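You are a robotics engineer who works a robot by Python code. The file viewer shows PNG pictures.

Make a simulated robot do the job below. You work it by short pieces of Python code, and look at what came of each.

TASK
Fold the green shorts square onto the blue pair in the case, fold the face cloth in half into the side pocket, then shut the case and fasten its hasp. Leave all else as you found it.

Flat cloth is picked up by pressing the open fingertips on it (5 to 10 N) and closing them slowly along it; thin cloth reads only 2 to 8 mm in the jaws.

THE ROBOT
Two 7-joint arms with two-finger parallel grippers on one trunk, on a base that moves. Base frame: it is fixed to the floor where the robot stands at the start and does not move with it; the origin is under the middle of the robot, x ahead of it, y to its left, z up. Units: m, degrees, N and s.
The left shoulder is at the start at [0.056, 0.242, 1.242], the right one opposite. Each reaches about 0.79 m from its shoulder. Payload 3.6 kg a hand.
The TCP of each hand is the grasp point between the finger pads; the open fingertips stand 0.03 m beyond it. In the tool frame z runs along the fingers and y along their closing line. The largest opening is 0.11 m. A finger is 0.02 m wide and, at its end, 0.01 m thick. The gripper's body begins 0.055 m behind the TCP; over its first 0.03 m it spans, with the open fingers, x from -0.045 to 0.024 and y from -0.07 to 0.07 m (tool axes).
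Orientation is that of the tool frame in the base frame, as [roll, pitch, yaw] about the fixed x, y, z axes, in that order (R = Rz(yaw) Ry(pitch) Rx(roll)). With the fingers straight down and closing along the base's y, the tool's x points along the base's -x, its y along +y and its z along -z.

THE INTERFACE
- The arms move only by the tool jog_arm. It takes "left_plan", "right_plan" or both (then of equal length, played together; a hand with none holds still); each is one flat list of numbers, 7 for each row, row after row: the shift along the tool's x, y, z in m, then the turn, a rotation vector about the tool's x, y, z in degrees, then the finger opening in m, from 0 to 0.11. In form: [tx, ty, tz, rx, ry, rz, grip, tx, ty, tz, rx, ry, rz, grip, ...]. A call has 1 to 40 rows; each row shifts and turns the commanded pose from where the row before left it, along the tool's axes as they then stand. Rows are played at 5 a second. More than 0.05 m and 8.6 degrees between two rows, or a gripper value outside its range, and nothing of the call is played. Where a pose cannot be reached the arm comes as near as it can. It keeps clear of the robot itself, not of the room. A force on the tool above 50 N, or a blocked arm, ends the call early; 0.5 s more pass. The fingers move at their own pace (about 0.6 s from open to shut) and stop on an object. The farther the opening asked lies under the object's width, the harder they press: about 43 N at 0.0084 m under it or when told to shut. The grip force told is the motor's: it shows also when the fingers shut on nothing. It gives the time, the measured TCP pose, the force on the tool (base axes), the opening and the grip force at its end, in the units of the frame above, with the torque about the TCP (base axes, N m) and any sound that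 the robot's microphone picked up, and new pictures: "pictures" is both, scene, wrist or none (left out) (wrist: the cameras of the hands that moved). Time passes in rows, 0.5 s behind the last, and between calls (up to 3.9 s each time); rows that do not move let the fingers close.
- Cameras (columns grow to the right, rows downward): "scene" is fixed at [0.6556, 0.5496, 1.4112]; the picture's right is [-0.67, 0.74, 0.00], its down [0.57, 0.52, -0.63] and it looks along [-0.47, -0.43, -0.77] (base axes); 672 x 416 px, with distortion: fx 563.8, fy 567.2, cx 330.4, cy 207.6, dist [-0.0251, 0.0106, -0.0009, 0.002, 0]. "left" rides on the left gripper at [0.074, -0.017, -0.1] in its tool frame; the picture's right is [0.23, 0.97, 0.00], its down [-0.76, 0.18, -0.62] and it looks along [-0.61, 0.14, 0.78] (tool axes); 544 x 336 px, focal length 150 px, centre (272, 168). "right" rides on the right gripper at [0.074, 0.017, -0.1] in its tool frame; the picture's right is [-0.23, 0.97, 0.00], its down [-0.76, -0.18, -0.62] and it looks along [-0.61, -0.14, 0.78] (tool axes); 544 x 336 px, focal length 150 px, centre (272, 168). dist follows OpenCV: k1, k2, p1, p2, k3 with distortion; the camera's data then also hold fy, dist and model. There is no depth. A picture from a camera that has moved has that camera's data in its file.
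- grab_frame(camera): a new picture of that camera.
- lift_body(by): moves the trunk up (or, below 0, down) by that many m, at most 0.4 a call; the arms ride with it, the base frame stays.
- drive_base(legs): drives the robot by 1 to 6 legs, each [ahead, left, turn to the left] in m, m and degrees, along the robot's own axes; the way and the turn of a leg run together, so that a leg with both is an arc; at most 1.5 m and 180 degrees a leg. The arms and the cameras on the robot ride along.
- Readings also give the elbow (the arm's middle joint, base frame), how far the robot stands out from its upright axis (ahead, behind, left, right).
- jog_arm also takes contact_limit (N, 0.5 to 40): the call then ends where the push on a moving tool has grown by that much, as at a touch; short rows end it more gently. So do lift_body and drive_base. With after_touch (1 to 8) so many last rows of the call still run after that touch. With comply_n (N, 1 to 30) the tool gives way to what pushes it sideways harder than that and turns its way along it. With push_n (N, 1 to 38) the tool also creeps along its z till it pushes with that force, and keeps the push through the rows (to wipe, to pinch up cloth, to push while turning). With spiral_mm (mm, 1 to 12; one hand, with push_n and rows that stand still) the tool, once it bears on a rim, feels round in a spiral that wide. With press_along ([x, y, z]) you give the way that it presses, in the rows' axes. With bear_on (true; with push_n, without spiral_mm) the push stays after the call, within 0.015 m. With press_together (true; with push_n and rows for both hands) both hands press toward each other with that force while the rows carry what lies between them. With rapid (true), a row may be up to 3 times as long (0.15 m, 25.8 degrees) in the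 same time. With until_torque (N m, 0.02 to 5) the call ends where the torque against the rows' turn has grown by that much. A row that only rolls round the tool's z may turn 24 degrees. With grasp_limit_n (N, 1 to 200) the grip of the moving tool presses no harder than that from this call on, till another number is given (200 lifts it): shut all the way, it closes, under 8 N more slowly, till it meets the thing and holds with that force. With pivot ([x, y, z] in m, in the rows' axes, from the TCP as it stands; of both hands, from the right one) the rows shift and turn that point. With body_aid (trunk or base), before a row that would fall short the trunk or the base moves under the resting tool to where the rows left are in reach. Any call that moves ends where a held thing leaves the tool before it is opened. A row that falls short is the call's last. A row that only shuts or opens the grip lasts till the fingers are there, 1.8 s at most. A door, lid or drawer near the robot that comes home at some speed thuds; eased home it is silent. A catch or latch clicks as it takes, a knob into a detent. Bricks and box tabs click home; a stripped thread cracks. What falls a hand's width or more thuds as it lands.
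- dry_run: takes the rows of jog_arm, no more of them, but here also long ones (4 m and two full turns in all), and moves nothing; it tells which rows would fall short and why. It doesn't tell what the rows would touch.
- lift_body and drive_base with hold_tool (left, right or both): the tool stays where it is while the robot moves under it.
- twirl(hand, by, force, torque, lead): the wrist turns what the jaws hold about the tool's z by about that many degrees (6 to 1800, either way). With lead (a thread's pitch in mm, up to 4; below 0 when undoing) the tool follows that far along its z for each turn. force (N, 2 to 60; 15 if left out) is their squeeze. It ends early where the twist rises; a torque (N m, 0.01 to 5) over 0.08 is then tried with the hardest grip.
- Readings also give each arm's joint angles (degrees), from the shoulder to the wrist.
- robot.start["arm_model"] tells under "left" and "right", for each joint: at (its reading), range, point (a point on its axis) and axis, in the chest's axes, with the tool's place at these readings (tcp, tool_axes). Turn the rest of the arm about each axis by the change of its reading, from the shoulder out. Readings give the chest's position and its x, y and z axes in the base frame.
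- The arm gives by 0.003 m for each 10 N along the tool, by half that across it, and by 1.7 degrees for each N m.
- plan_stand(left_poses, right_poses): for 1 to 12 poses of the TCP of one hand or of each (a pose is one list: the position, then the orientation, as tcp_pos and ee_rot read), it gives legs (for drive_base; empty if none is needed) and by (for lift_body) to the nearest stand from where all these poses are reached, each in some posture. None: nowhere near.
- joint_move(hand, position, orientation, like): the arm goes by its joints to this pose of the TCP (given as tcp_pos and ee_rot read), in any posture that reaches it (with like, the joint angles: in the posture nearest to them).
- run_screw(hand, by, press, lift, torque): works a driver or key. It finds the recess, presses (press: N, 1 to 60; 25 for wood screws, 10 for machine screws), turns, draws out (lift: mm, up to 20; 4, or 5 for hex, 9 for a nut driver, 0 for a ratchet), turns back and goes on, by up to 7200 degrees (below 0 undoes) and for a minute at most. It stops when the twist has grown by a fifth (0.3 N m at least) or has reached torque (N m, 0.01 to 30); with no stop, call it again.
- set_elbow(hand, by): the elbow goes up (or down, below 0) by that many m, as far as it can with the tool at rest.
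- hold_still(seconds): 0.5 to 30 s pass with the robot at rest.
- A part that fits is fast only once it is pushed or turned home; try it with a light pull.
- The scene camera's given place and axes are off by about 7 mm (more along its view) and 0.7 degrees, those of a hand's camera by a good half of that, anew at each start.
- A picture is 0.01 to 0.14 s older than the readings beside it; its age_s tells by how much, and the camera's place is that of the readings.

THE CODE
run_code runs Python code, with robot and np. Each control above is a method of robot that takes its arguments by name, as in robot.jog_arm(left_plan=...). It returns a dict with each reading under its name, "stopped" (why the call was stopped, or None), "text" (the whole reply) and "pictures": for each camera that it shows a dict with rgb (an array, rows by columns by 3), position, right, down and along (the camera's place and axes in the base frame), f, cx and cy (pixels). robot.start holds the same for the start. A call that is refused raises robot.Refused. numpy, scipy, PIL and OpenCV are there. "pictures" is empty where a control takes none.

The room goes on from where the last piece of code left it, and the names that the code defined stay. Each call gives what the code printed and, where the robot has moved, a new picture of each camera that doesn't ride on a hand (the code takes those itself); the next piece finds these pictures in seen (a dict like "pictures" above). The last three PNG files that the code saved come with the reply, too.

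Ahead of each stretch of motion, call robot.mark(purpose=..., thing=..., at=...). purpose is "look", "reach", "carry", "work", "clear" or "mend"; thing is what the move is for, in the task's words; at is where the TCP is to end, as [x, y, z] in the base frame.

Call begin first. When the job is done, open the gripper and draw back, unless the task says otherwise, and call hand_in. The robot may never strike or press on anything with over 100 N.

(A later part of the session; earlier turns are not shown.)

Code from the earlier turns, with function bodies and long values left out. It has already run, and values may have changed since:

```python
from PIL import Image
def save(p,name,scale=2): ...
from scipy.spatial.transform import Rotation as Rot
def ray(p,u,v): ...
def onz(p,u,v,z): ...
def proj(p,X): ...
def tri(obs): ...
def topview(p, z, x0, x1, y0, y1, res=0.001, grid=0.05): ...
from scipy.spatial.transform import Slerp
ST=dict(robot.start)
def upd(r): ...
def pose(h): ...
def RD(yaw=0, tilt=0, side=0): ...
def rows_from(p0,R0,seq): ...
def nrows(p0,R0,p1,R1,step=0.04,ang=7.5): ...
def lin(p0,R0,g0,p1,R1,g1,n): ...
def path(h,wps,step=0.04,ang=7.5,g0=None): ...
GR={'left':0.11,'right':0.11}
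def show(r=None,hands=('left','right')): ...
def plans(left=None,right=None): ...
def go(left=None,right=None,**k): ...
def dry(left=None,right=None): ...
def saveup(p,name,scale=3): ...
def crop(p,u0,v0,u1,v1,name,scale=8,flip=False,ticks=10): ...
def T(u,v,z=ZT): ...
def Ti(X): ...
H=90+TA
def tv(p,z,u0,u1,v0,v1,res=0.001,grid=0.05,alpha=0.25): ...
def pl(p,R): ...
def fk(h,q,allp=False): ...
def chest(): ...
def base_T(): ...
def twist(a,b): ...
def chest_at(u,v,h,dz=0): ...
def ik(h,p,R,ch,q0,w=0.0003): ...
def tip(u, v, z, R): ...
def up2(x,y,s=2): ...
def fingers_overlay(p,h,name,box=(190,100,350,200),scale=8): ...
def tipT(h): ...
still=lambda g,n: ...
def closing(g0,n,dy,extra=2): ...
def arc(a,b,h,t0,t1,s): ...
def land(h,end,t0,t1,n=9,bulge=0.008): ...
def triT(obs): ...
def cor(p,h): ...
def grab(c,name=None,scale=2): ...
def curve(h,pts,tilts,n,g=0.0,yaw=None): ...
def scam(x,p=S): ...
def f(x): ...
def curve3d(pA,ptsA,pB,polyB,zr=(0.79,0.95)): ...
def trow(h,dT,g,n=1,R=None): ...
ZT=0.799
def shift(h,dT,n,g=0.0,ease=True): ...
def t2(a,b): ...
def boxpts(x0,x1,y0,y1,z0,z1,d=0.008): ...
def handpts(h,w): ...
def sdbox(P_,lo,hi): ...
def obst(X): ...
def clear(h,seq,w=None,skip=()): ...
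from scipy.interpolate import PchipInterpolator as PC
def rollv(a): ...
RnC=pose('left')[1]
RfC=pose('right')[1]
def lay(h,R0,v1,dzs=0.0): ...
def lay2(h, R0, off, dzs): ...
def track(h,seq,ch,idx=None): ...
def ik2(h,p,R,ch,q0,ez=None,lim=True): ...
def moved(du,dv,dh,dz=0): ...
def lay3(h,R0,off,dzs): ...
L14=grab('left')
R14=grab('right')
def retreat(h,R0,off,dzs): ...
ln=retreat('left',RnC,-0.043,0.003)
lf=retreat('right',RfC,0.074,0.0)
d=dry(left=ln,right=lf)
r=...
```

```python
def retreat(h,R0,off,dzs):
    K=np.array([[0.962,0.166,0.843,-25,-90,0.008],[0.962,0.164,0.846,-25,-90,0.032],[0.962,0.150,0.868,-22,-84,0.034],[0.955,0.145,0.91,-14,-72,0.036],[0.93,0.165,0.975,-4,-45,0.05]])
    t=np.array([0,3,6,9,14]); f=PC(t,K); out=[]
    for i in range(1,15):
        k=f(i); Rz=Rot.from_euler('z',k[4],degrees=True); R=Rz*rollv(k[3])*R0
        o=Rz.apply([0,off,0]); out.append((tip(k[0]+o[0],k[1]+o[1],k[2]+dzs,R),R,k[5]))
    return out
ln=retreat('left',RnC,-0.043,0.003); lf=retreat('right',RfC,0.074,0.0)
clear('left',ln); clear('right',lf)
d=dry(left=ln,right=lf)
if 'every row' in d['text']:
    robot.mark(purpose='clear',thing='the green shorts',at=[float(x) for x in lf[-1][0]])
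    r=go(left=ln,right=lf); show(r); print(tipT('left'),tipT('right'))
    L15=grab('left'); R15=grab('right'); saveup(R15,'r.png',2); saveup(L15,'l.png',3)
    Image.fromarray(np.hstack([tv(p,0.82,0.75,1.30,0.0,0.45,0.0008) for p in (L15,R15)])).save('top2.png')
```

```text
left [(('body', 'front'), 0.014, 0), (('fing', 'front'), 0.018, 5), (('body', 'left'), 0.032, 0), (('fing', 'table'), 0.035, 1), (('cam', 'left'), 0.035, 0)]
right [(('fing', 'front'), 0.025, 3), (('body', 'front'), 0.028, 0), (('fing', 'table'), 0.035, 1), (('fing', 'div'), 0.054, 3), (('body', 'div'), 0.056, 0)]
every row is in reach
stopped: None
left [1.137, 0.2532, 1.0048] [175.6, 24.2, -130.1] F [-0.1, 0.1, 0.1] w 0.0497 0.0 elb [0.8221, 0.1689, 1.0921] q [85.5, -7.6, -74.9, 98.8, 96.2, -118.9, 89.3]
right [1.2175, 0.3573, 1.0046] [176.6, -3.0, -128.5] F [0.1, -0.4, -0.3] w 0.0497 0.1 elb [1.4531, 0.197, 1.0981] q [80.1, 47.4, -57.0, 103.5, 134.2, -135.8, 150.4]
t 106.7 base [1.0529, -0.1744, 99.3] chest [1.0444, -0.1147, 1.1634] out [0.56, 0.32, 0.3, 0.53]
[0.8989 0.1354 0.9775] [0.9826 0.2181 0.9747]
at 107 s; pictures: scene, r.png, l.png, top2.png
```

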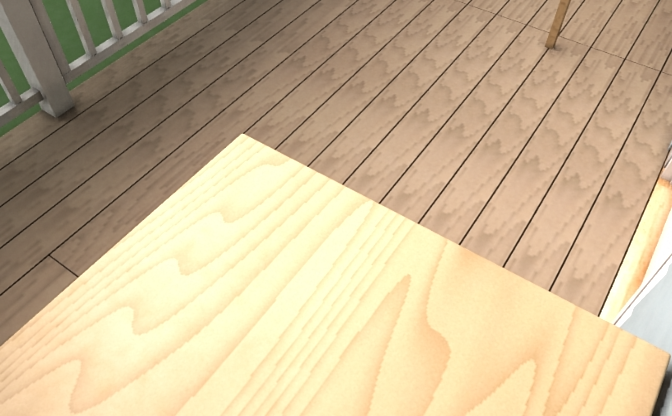

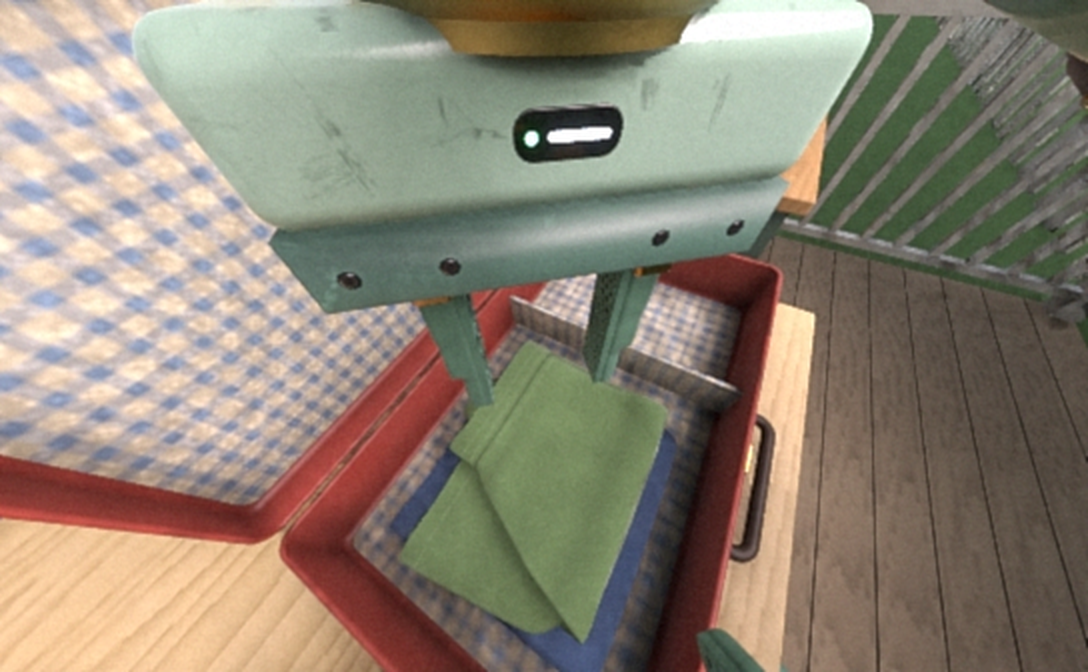

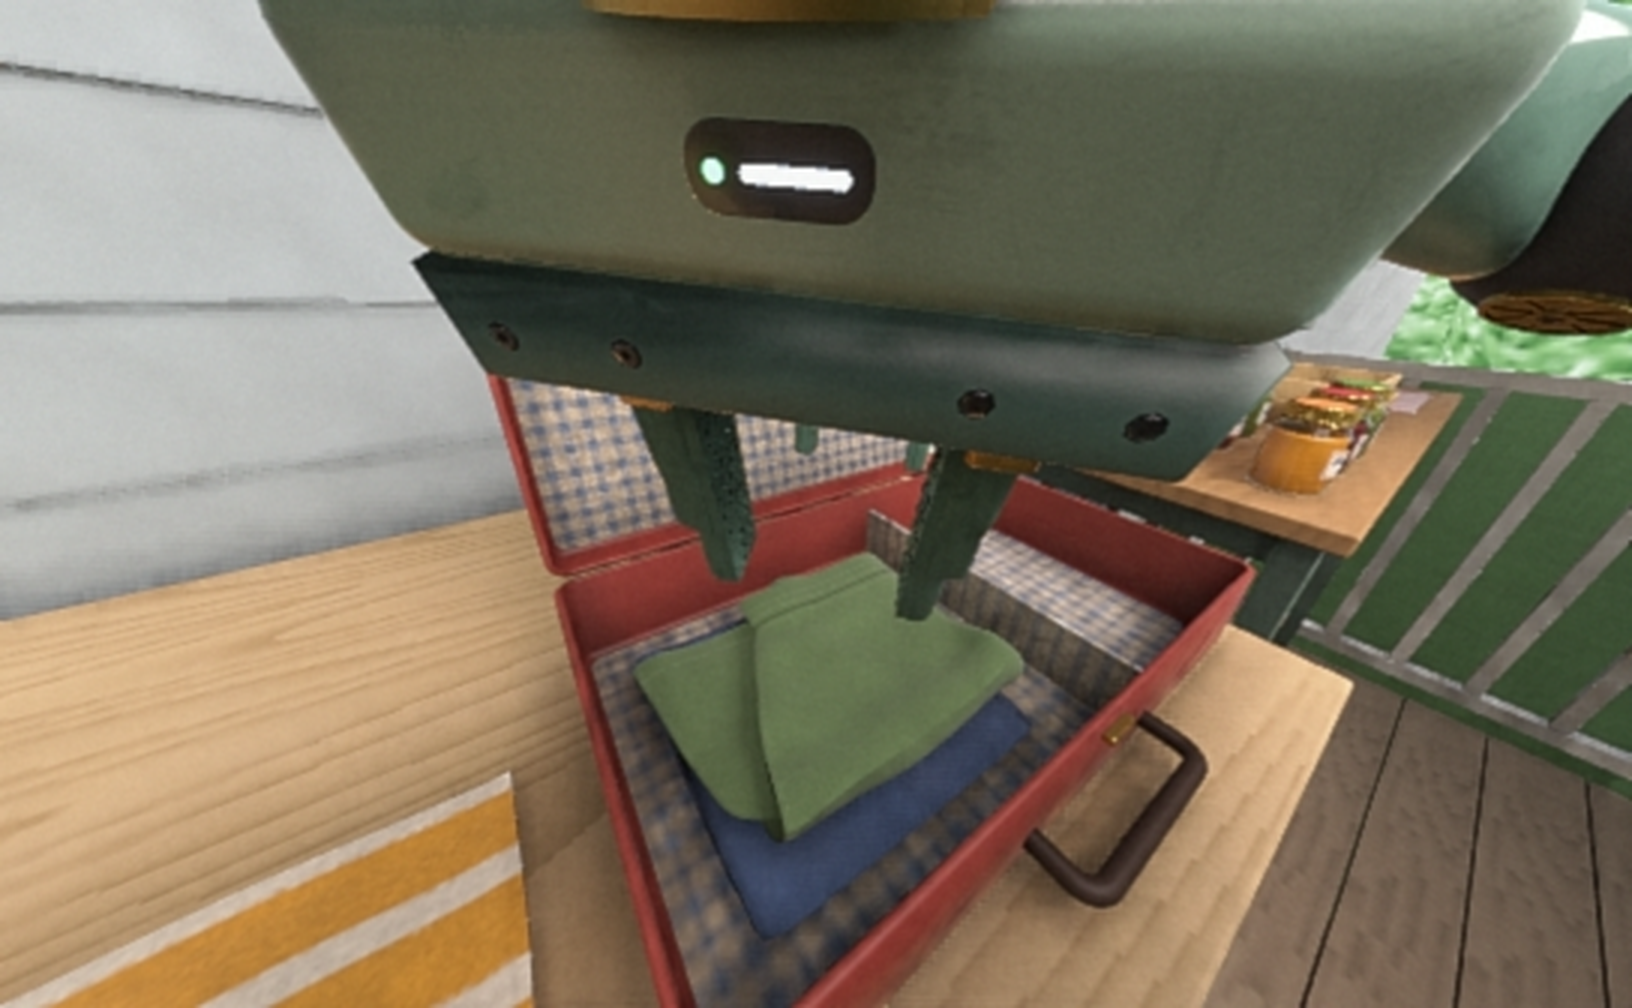

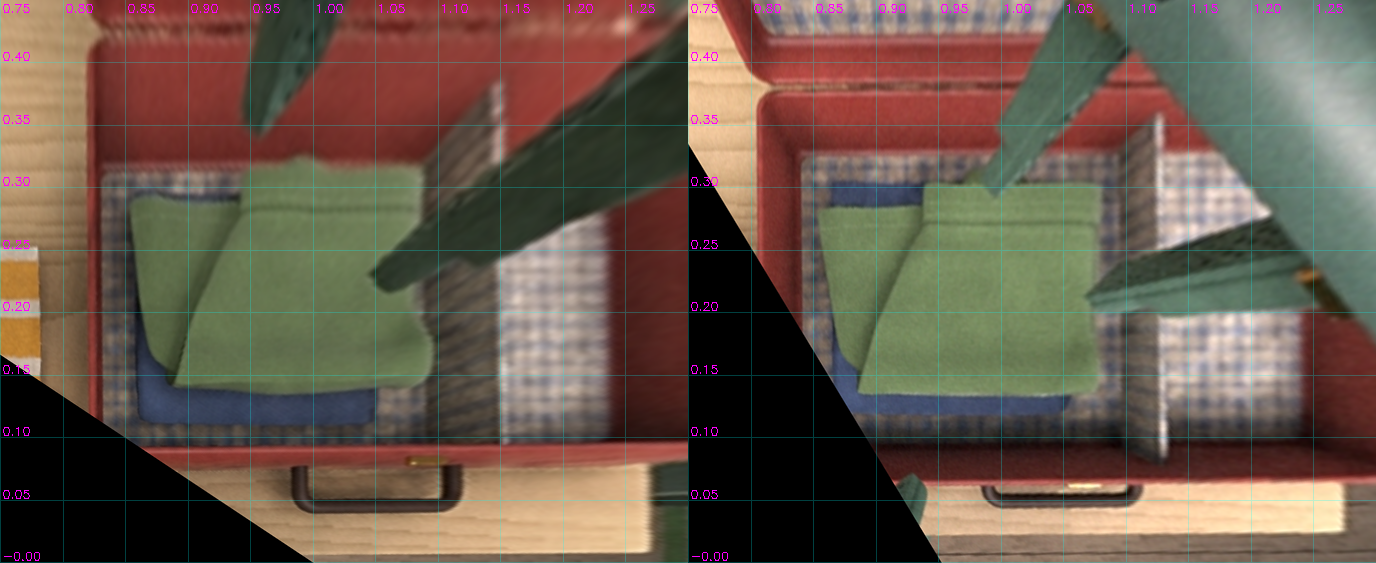

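```python
Rn=RD(H,12); Rf=RD(H,0)
pn=tip(0.666,0.085,ZT+0.11,Rn); pf=tip(0.666,0.235,ZT+0.11,Rf)
def spl(h,wps,n):
    # smooth path through (pos,R,g) waypoints
    p0,R0=pose(h); Ps=np.array([p0]+[w[0] for w in wps]); gs=np.array([GR[h]]+[w[2] for w in wps])
    t=np.array([0]+[w[3] for w in wps],float); f=PC(t,Ps); sl_=Slerp(t,Rot.concatenate([R0]+[w[1] for w in wps]))
    return [(f(i),sl_(i),float(np.interp(i,t,gs))) for i in range(1,n+1)]
sl=spl('left',[(tip(0.75,0.10,0.965,RD(H-15,17)),RD(H-15,17),0.06,6),(pn,Rn,0.06,11)],11)
sr=spl('right',[(tip(0.79,0.235,0.965,RD(H-15,0)),RD(H-15,0),0.06,6),(pf,Rf,0.06,11)],11)
clear('left',sl); clear('right',sr)
d=dry(left=sl,right=sr)
if 'every row' in d['text']:
    robot.mark(purpose='reach',thing='the face cloth',at=[float(x) for x in pf-[0,0,0.105]])
    r=go(left=sl,right=sr); show(r); print(tipT('left'),tipT('right'))
    L16=grab('left'); R16=grab('right'); saveup(R16,'r.png',2); saveup(L16,'l.png',2)
    Image.fromarray(np.hstack([tv(p,0.802,0.5,0.85,0.0,0.33,0.0005,grid=0.02) for p in (L16,R16)])).save('top2.png')
```

```text
left [(('fing', 'left'), 0.1, 4), (('fing', 'front'), 0.1, 4), (('fing', 'table'), 0.108, 10), (('body', 'front'), 0.153, 10), (('body', 'left'), 0.153, 10)]
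right [(('fing', 'left'), 0.096, 6), (('body', 'lid'), 0.102, 1), (('fing', 'table'), 0.11, 10), (('wrist', 'lid'), 0.113, 4), (('fing', 'lid'), 0.113, 3)]
every row is in reach
stopped: None
left [0.9197, 0.1777, 0.9374] [-179.5, 12.2, -82.5] F [0.3, 0.0, 0.2] w 0.0598 0.1 elb [0.6349, 0.1229, 1.1068] q [88.7, 28.4, -87.5, 131.4, 108.5, -118.1, 139.1]
right [0.8977, 0.3332, 0.9399] [179.7, -0.1, -82.8] F [0.0, -0.2, 0.0] w 0.0588 0.2 elb [1.156, 0.2162, 1.066] q [78.9, -9.6, -60.9, 61.8, 105.4, -134.6, 113.2]
t 109.4 base [1.0529, -0.1744, 99.3] chest [1.0439, -0.1149, 1.1636] out [0.58, 0.32, 0.42, 0.3]
[0.6663 0.0856 0.9081] [0.6646 0.2363 0.9099]
at 109 s; pictures: scene, r.png, l.png, top2.png
```

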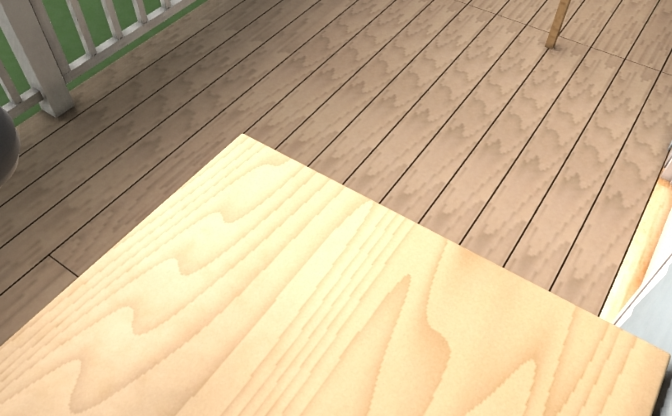

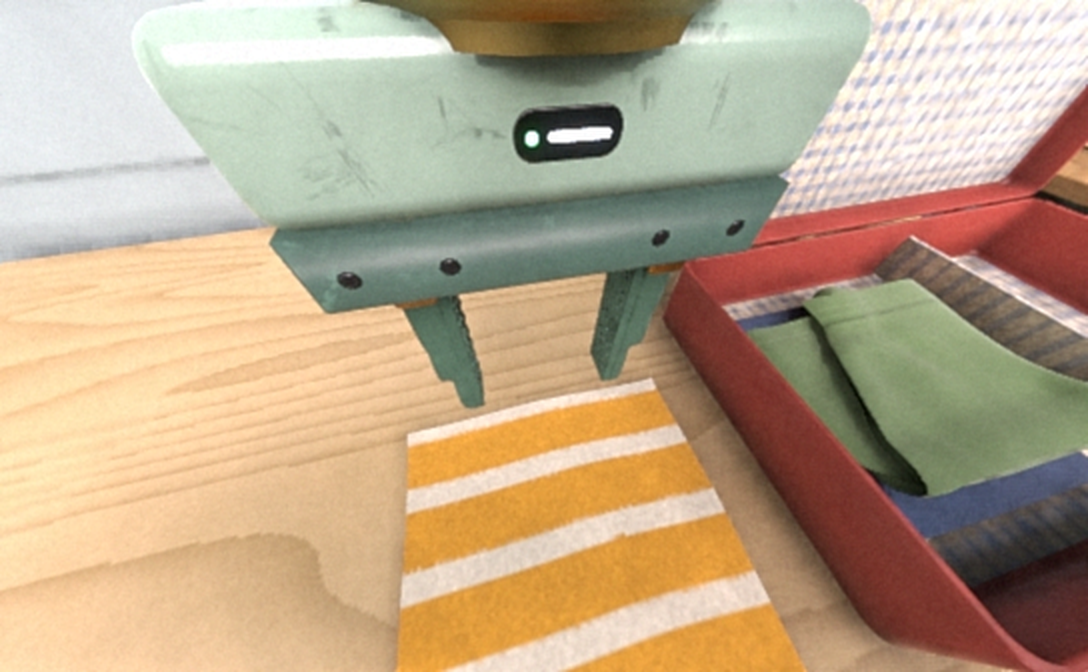

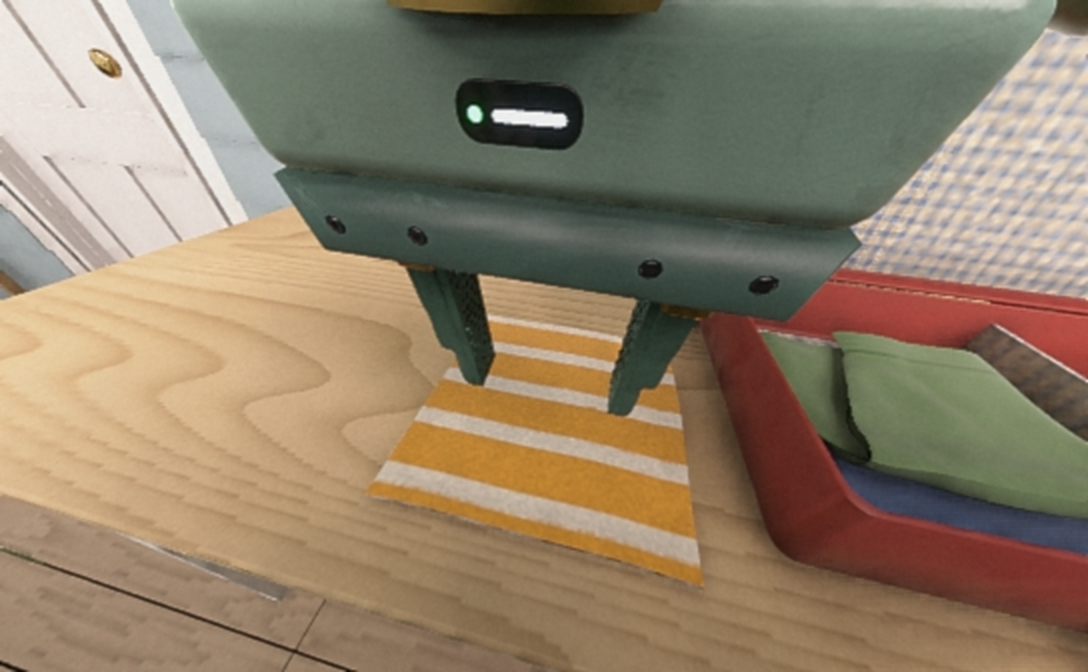

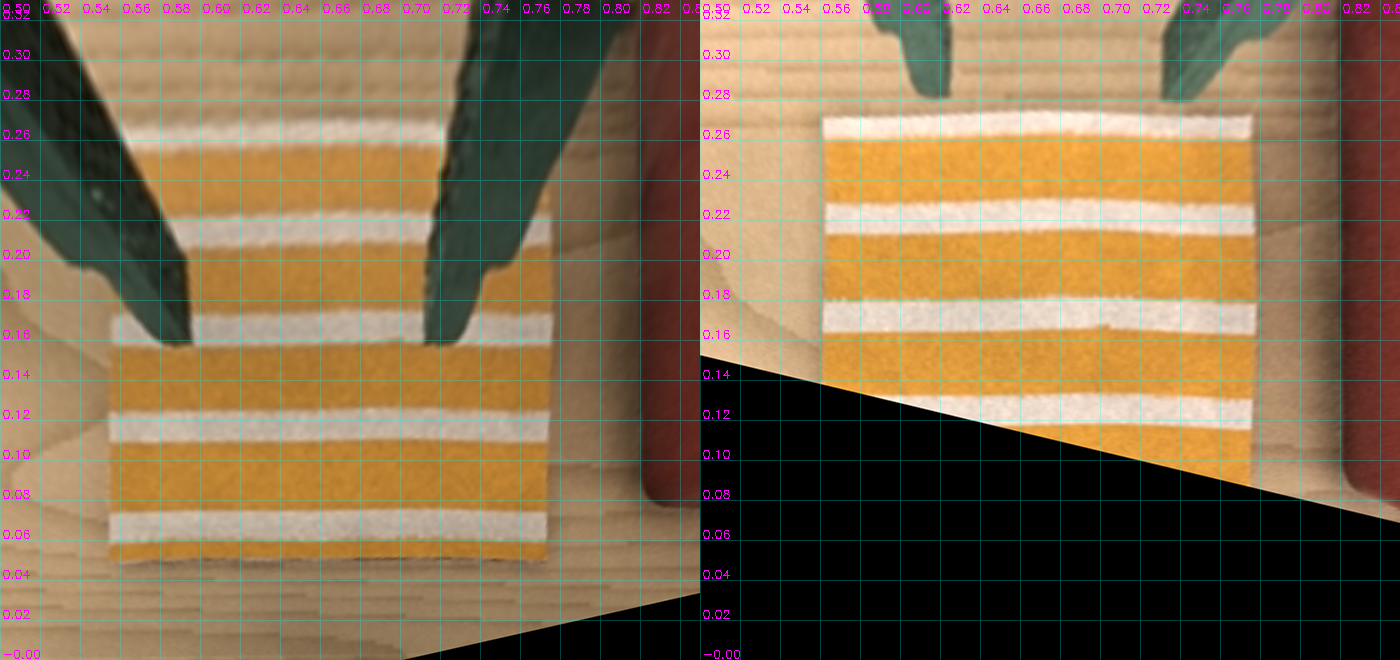

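```python
pn=tip(0.664,0.084,ZT+0.013,Rn); pf=tip(0.669,0.239,ZT+0.011,Rf)
sl=spl('left',[(pn,Rn,0.05,5)],5); sr=spl('right',[(pf,Rf,0.05,5)],5)
robot.mark(purpose='reach',thing='the face cloth',at=[float(x) for x in pf])
r=go(left=sl,right=sr); show(r); print(tipT('left'),tipT('right'))
robot.mark(purpose='work',thing='the face cloth',at=[float(x) for x in pf-[0,0,0.01]])
r=upd(robot.jog_arm(left_plan=still(0.05,6),right_plan=still(0.05,6),push_n=7)); show(r); print(tipT('left'),tipT('right'))
L17=grab('left'); R17=grab('right')
Image.fromarray(np.hstack([tv(p,0.802,0.5,0.85,0.0,0.33,0.0005,grid=0.02) for p in (L17,R17)])).save('top2.png')
if min(ST['left_wrist_force'][2],ST['right_wrist_force'][2])>4.5:
    cl=sum([[0,0,0,0,0,0,g] for g in (0.042,0.034,0.026,0.019,0.013,0.0)],[])
    r=upd(robot.jog_arm(left_plan=cl,right_plan=cl,push_n=7)); show(r); print(tipT('left'),tipT('right'))
    GR.update(left=0.0,right=0.0)
L18=grab('left'); R18=grab('right'); saveup(R18,'r.png',2); saveup(L18,'l.png',2)
```

```text
stopped: None
left [0.9178, 0.1753, 0.8418] [179.8, 11.9, -82.6] F [0.0, -0.1, 0.5] w 0.0518 0.0 elb [0.6369, 0.0981, 1.0319] q [73.6, 28.8, -91.8, 125.9, 88.6, -113.9, 132.1]
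right [0.9017, 0.3366, 0.8401] [-179.9, 0.0, -82.2] F [-0.1, 0.1, -0.1] w 0.0518 0.1 elb [1.155, 0.1949, 1.02] q [69.7, -10.4, -63.0, 55.0, 87.1, -118.4, 97.3]
t 110.9 base [1.0529, -0.1744, 99.3] chest [1.0438, -0.1145, 1.1627] out [0.58, 0.32, 0.42, 0.3]
[0.6638 0.0834 0.8124] [0.6693 0.2392 0.8101]
stopped: None
left [0.9174, 0.177, 0.8343] [179.9, 12.0, -82.6] F [-1.0, -0.9, 6.6] w 0.0486 0.1 elb [0.637, 0.095, 1.0269] q [72.4, 28.9, -91.8, 124.8, 86.8, -112.8, 130.5]
right [0.9022, 0.3368, 0.831] [-179.8, 0.2, -82.2] F [0.1, 0.9, 7.4] w 0.0497 0.0 elb [1.1531, 0.193, 1.0169] q [69.1, -10.7, -63.3, 53.5, 85.4, -116.3, 95.5]
t 112.6 base [1.0529, -0.1744, 99.3] chest [1.044, -0.1156, 1.1632] out [0.58, 0.32, 0.42, 0.3]
[0.6636 0.0852 0.805 ] [0.6698 0.2394 0.801 ]
stopped: None
left [0.9176, 0.1773, 0.8342] [179.8, 12.0, -82.5] F [-0.6, -0.7, 6.6] w 0.0053 9.0 elb [0.637, 0.095, 1.0269] q [72.6, 28.8, -91.9, 124.7, 86.9, -112.8, 130.7]
right [0.9013, 0.3369, 0.8312] [-179.6, 0.1, -82.0] F [1.7, -0.3, 7.2] w 0.0063 13.0 elb [1.151, 0.1929, 1.0181] q [69.3, -11.1, -63.3, 53.0, 85.4, -116.4, 95.3]
t 119.8 base [1.0529, -0.1744, 99.3] chest [1.0442, -0.1156, 1.1632] out [0.58, 0.32, 0.42, 0.3]
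[0.6638 0.0854 0.8049] [0.6691 0.2396 0.8012]
at 120 s; pictures: scene, top2.png, r.png, l.png
```

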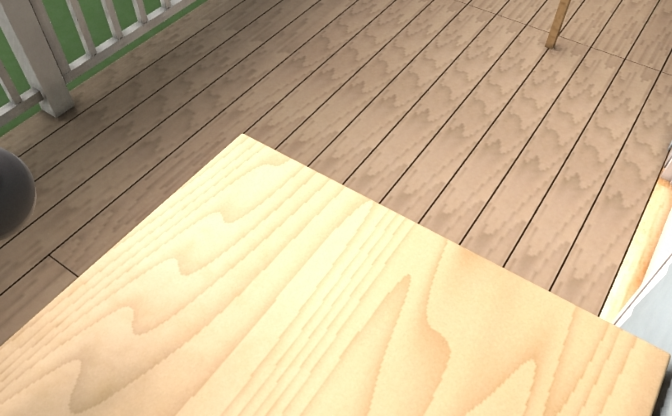

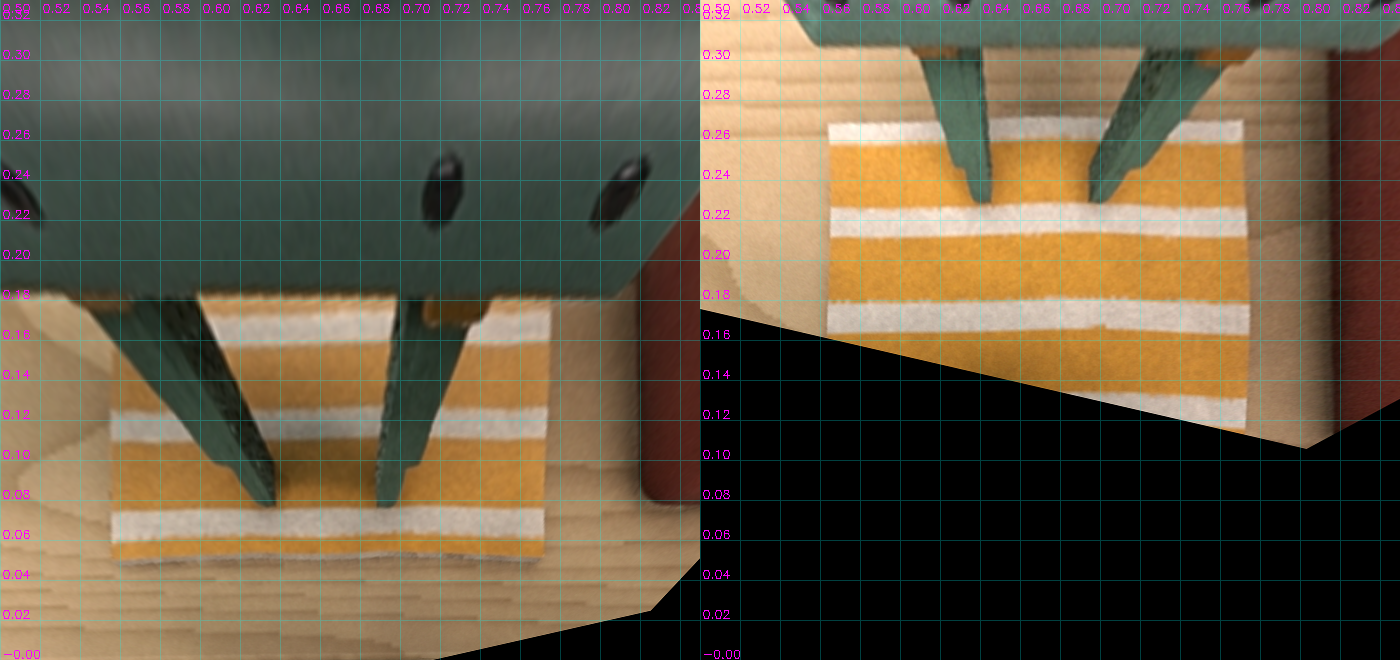

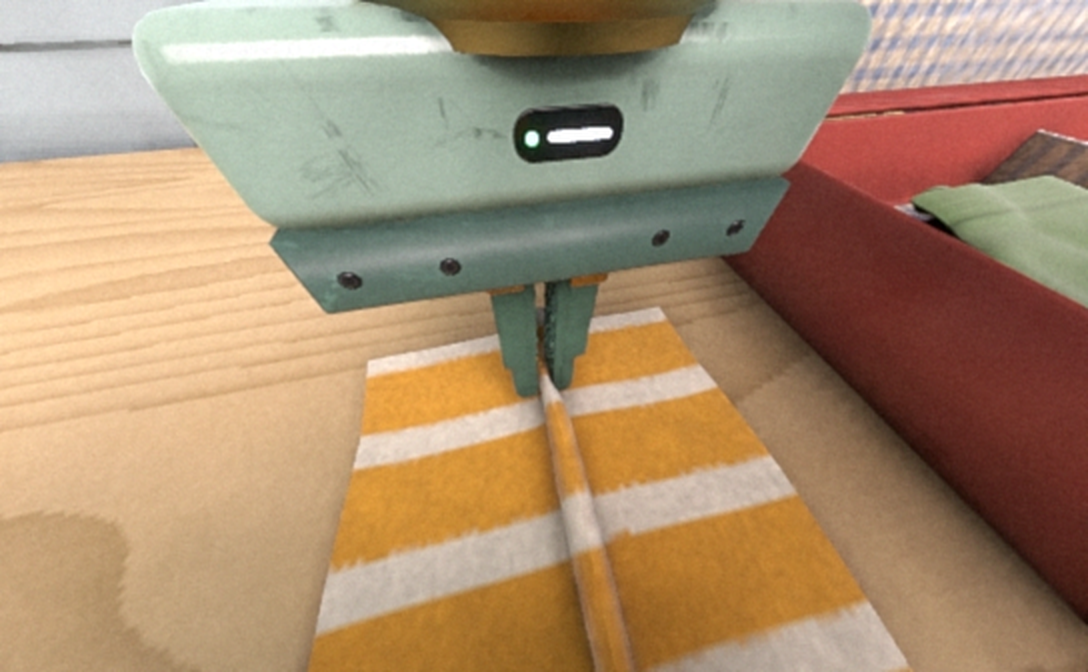

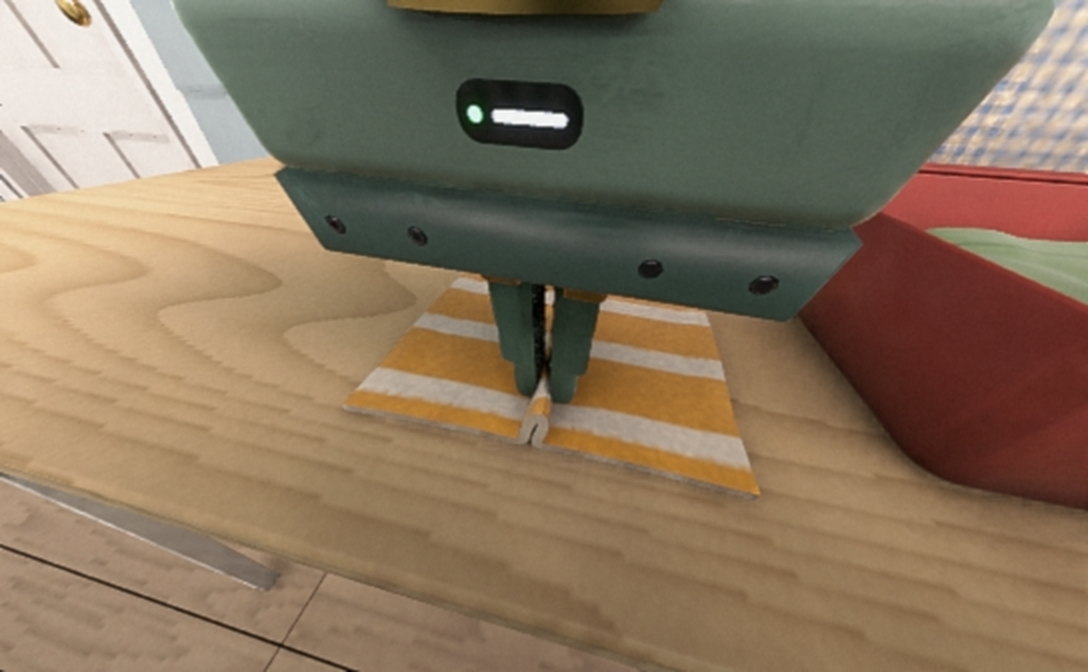

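```python
RnF=pose('left')[1]; RfF=pose('right')[1]; tn0=tipT('left'); tf0=tipT('right')
def both(K,t):
    # columns: du, dv, dz from the pinch place, roll
    f=PC(np.array(t),np.array(K,float)); a=[];b=[]
    for i in range(1,t[-1]+1):
        k=f(i)
        for out,t0,R0 in ((a,tn0,RnF),(b,tf0,RfF)):
            R=rollv(k[3])*R0; out.append((tip(*(t0+k[:3]),R),R,k[4] if len(k)>4 else 0.0))
    return a,b
sl,sr=both([[0,0,0,0],[0,0,0.035,0],[0.012,0.005,0.115,0],[0.08,0.03,0.185,0],[0.17,0.045,0.195,0]],[0,3,6,10,13])
clear('left',sl); clear('right',sr)
d=dry(left=sl,right=sr)
if 'every row' in d['text']:
    robot.mark(purpose='carry',thing='the face cloth',at=[float(x) for x in sr[-1][0]])
    r=go(left=sl,right=sr); show(r); print(tipT('left'),tipT('right'))
    L19=grab('left'); R19=grab('right'); saveup(R19,'r.png',2); saveup(L19,'l.png',2)
```

```text
left [(('fing', 'table'), 0.011, 0), (('body', 'table'), 0.091, 0), (('body', 'front'), 0.093, 0), (('body', 'left'), 0.093, 0), (('cam', 'table'), 0.108, 0)]
right [(('fing', 'table'), 0.009, 0), (('body', 'lid'), 0.063, 12), (('wrist', 'lid'), 0.069, 12), (('fing', 'lid'), 0.081, 12), (('body', 'left'), 0.088, 0)]
every row is in reach
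stopped: None
left [1.0794, 0.2451, 1.0265] [179.7, 11.9, -82.5] F [-0.1, 0.2, 0.0] w 0.0053 9.2 elb [0.799, 0.1771, 1.181] q [103.0, -3.6, -83.4, 95.5, 123.4, -120.8, 137.5]
right [1.0665, 0.4037, 1.0219] [-180.0, 0.1, -82.2] F [-0.4, -0.1, 0.0] w 0.0046 43.2 elb [1.2999, 0.2549, 1.1252] q [90.8, 18.0, -64.9, 76.3, 129.8, -140.4, 109.9]
t 122.9 base [1.053, -0.1744, 99.3] chest [1.0443, -0.1148, 1.1632] out [0.62, 0.32, 0.3, 0.39]
[0.8331 0.1312 0.9971] [0.8414 0.284  0.9919]
at 123 s; pictures: scene, r.png, l.png
```

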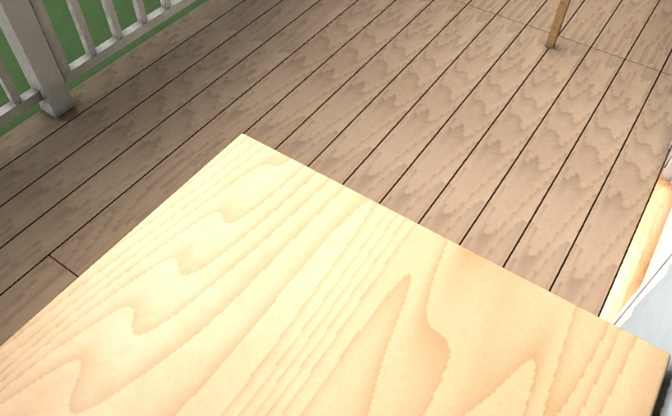

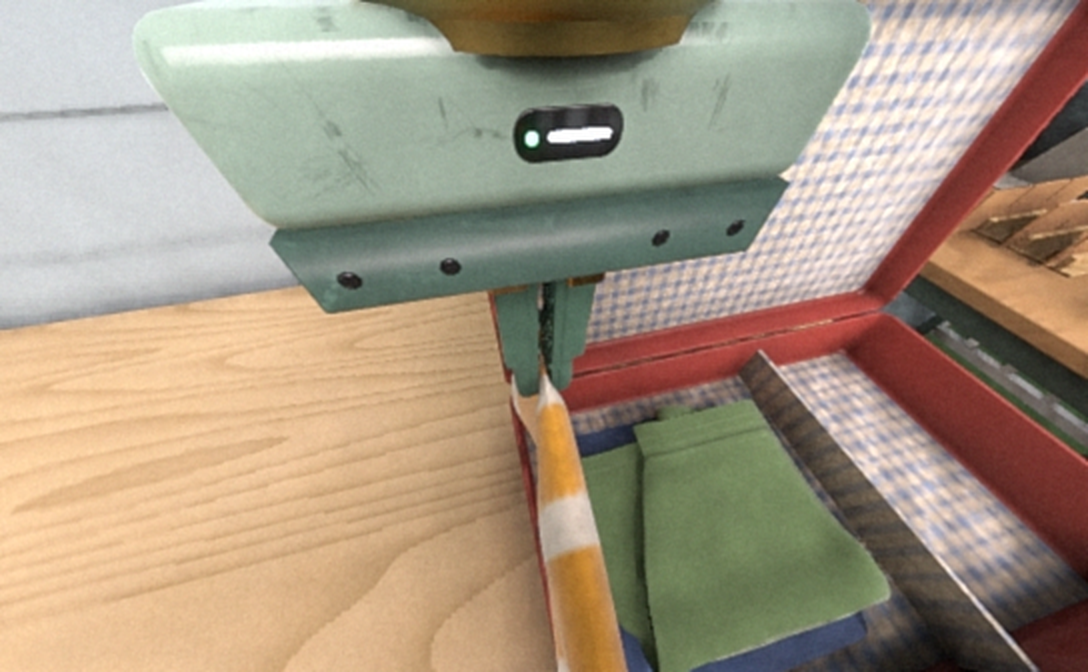

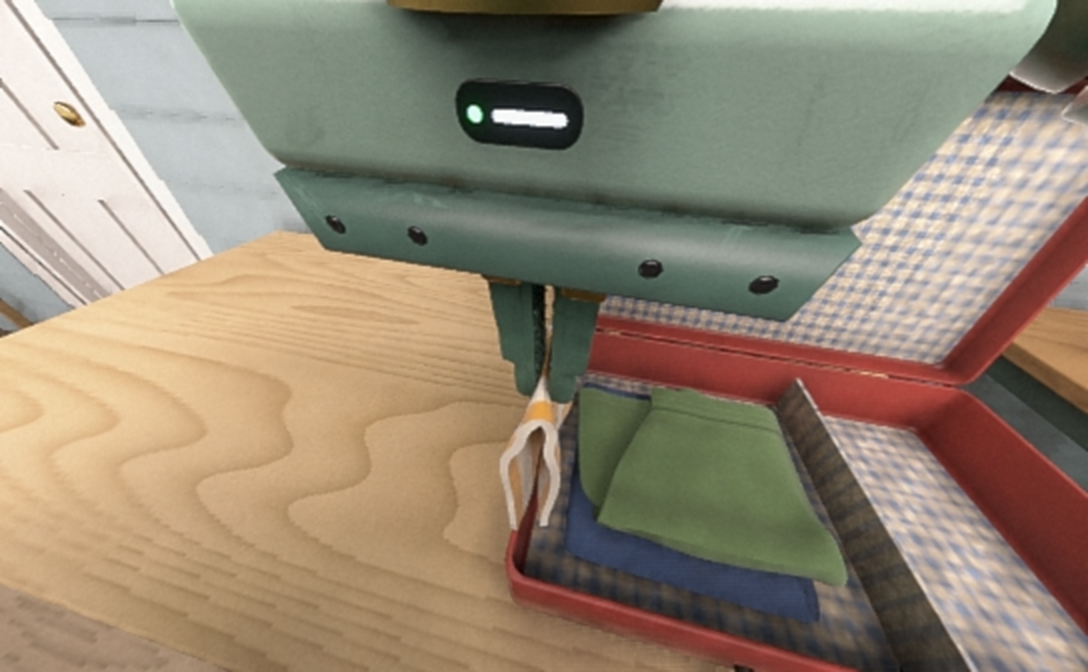

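```python
b=base_T(); leg=twist(b,[1.075,-0.285,b[2]]); print(leg)
robot.mark(purpose='carry',thing='the face cloth',at=[float(x) for x in T(1.165,0.286,1.02)])
r=upd(robot.drive_base(legs=[leg])); show(r); print(base_T(),tipT('left'),tipT('right'))
L20=grab('left'); R20=grab('right'); saveup(R20,'r.png',3); saveup(L20,'l.png',3)
Image.fromarray(np.hstack([tv(p,0.804,0.9,1.35,0.0,0.45,0.0006,grid=0.025) for p in (L20,R20)])).save('top2.png')
```

```text
[-0.0072669307797647, -0.32332529255011444, 0.0]
stopped: None
left [1.3975, 0.292, 1.0267] [179.9, 12.0, -82.2] F [0.2, -0.1, 0.0] w 0.0053 8.0 elb [1.1179, 0.2231, 1.1798] q [102.9, -3.4, -83.4, 95.8, 123.1, -120.7, 137.5]
right [1.3838, 0.4504, 1.022] [-179.9, 0.2, -82.0] F [-0.5, 0.0, 0.0] w 0.0046 43.1 elb [1.618, 0.3031, 1.1252] q [90.8, 17.9, -65.0, 76.2, 129.8, -140.4, 110.0]
t 125.5 base [1.3753, -0.1285, 99.8] chest [1.3644, -0.0678, 1.1633] out [0.62, 0.33, 0.3, 0.39]
[ 1.0771 -0.2845 92.2   ] [1.1547 0.1356 0.9974] [1.1622 0.2883 0.992 ]
at 126 s; pictures: scene, r.png, l.png, top2.png
```

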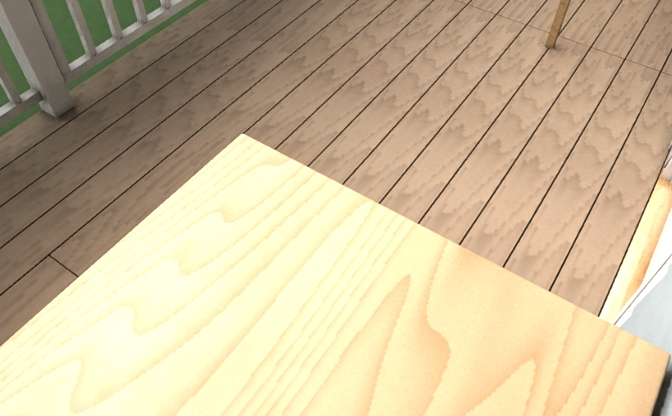

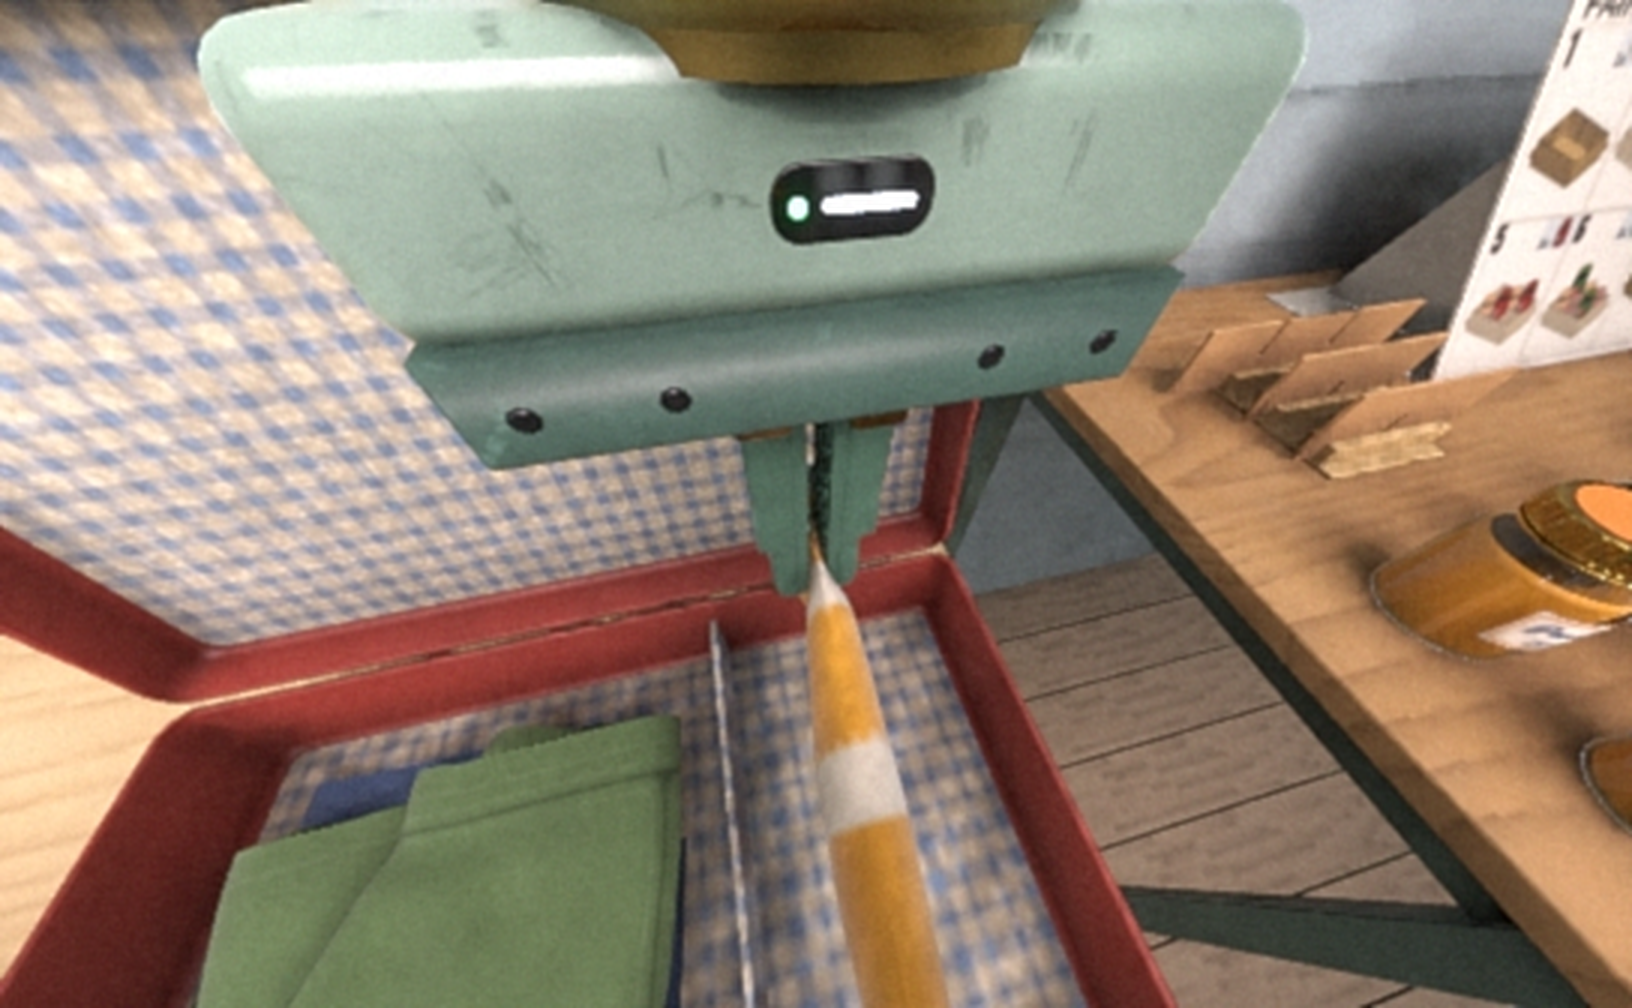

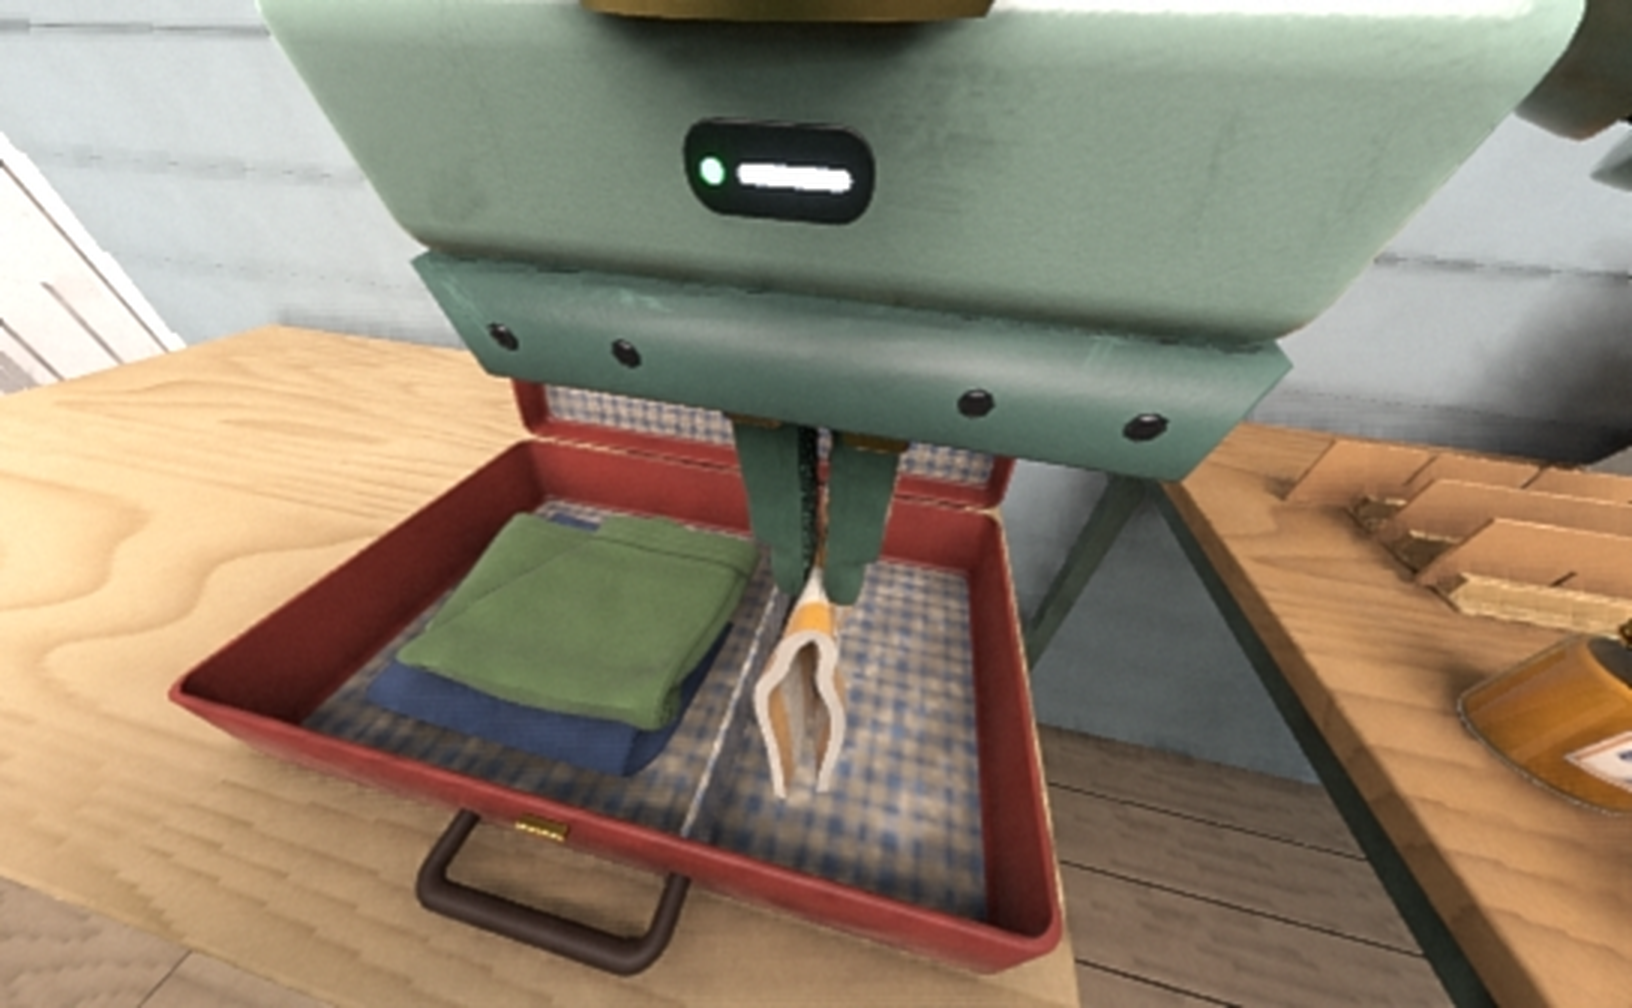

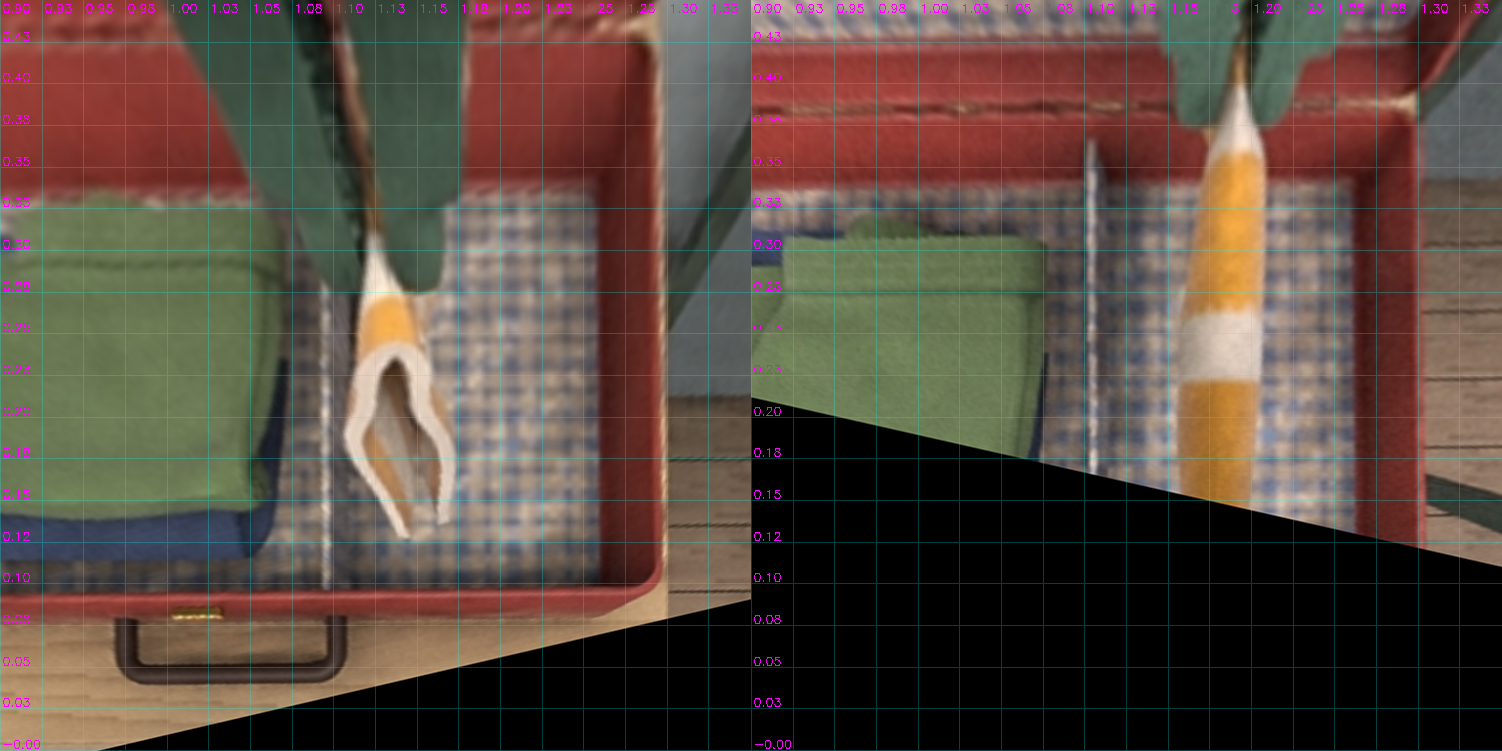

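```python
RnF=pose('left')[1]; RfF=pose('right')[1]; tn=tipT('left'); tf=tipT('right')
def layF(t0,R0,du,v,dz):
    K=np.array([[t0[0],t0[1],t0[2],0],[1.212+du,v,0.945+dz,18],[1.226+du,v,0.902+dz,25],[1.218+du,v,0.886+dz,25],[1.19+du,v,0.868+dz,25],[1.168+du,v,0.846+dz,25],[1.152+du,v,0.827+dz,25]])
    t=np.array([0,4,7,9,12,14,17]); f=PC(t,K); out=[]
    for i in range(1,18):
        k=f(i); R=rollv(k[3])*R0; out.append((tip(*k[:3],R),R,0.0))
    return out
ln=layF(tn,RnF,-0.002,0.141,0.004); lf=layF(tf,RfF,0.002,0.294,0.0)
clear('left',ln); clear('right',lf)
d=dry(left=ln,right=lf)
if 'every row' in d['text']:
    robot.mark(purpose='carry',thing='the face cloth',at=[float(x) for x in lf[-1][0]])
    r=go(left=ln[:12],right=lf[:12]); show(r); print(tipT('left'),tipT('right'))
    L21=grab('left'); R21=grab('right'); saveup(R21,'r.png',2); saveup(L21,'l.png',3)
```

```text
left [(('fing', 'div'), 0.006, 16), (('body', 'front'), 0.011, 16), (('fing', 'table'), 0.024, 16), (('fing', 'front'), 0.029, 16), (('body', 'div'), 0.039, 16)]
right [(('fing', 'div'), 0.008, 16), (('body', 'lid'), 0.015, 16), (('wrist', 'lid'), 0.022, 16), (('fing', 'table'), 0.022, 16), (('body', 'back'), 0.025, 16)]
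every row is in reach
stopped: None
left [1.417, 0.3002, 0.898] [-154.5, 10.8, -76.9] F [0.2, 0.1, 0.1] w 0.0049 9.2 elb [1.0679, 0.182, 1.0141] q [70.8, 6.7, -78.7, 104.0, 79.3, -93.7, 120.0]
right [1.4001, 0.4584, 0.8947] [-154.9, 0.2, -82.1] F [0.0, 0.3, -0.1] w 0.0046 42.9 elb [1.566, 0.2959, 1.0918] q [86.8, 8.8, -85.7, 63.4, 114.5, -136.4, 106.1]
t 130.2 base [1.3749, -0.1285, 99.8] chest [1.3645, -0.0676, 1.1633] out [0.63, 0.33, 0.31, 0.33]
[1.1875 0.1412 0.8714] [1.1921 0.2942 0.8675]
at 130 s; pictures: scene, r.png, l.png
```

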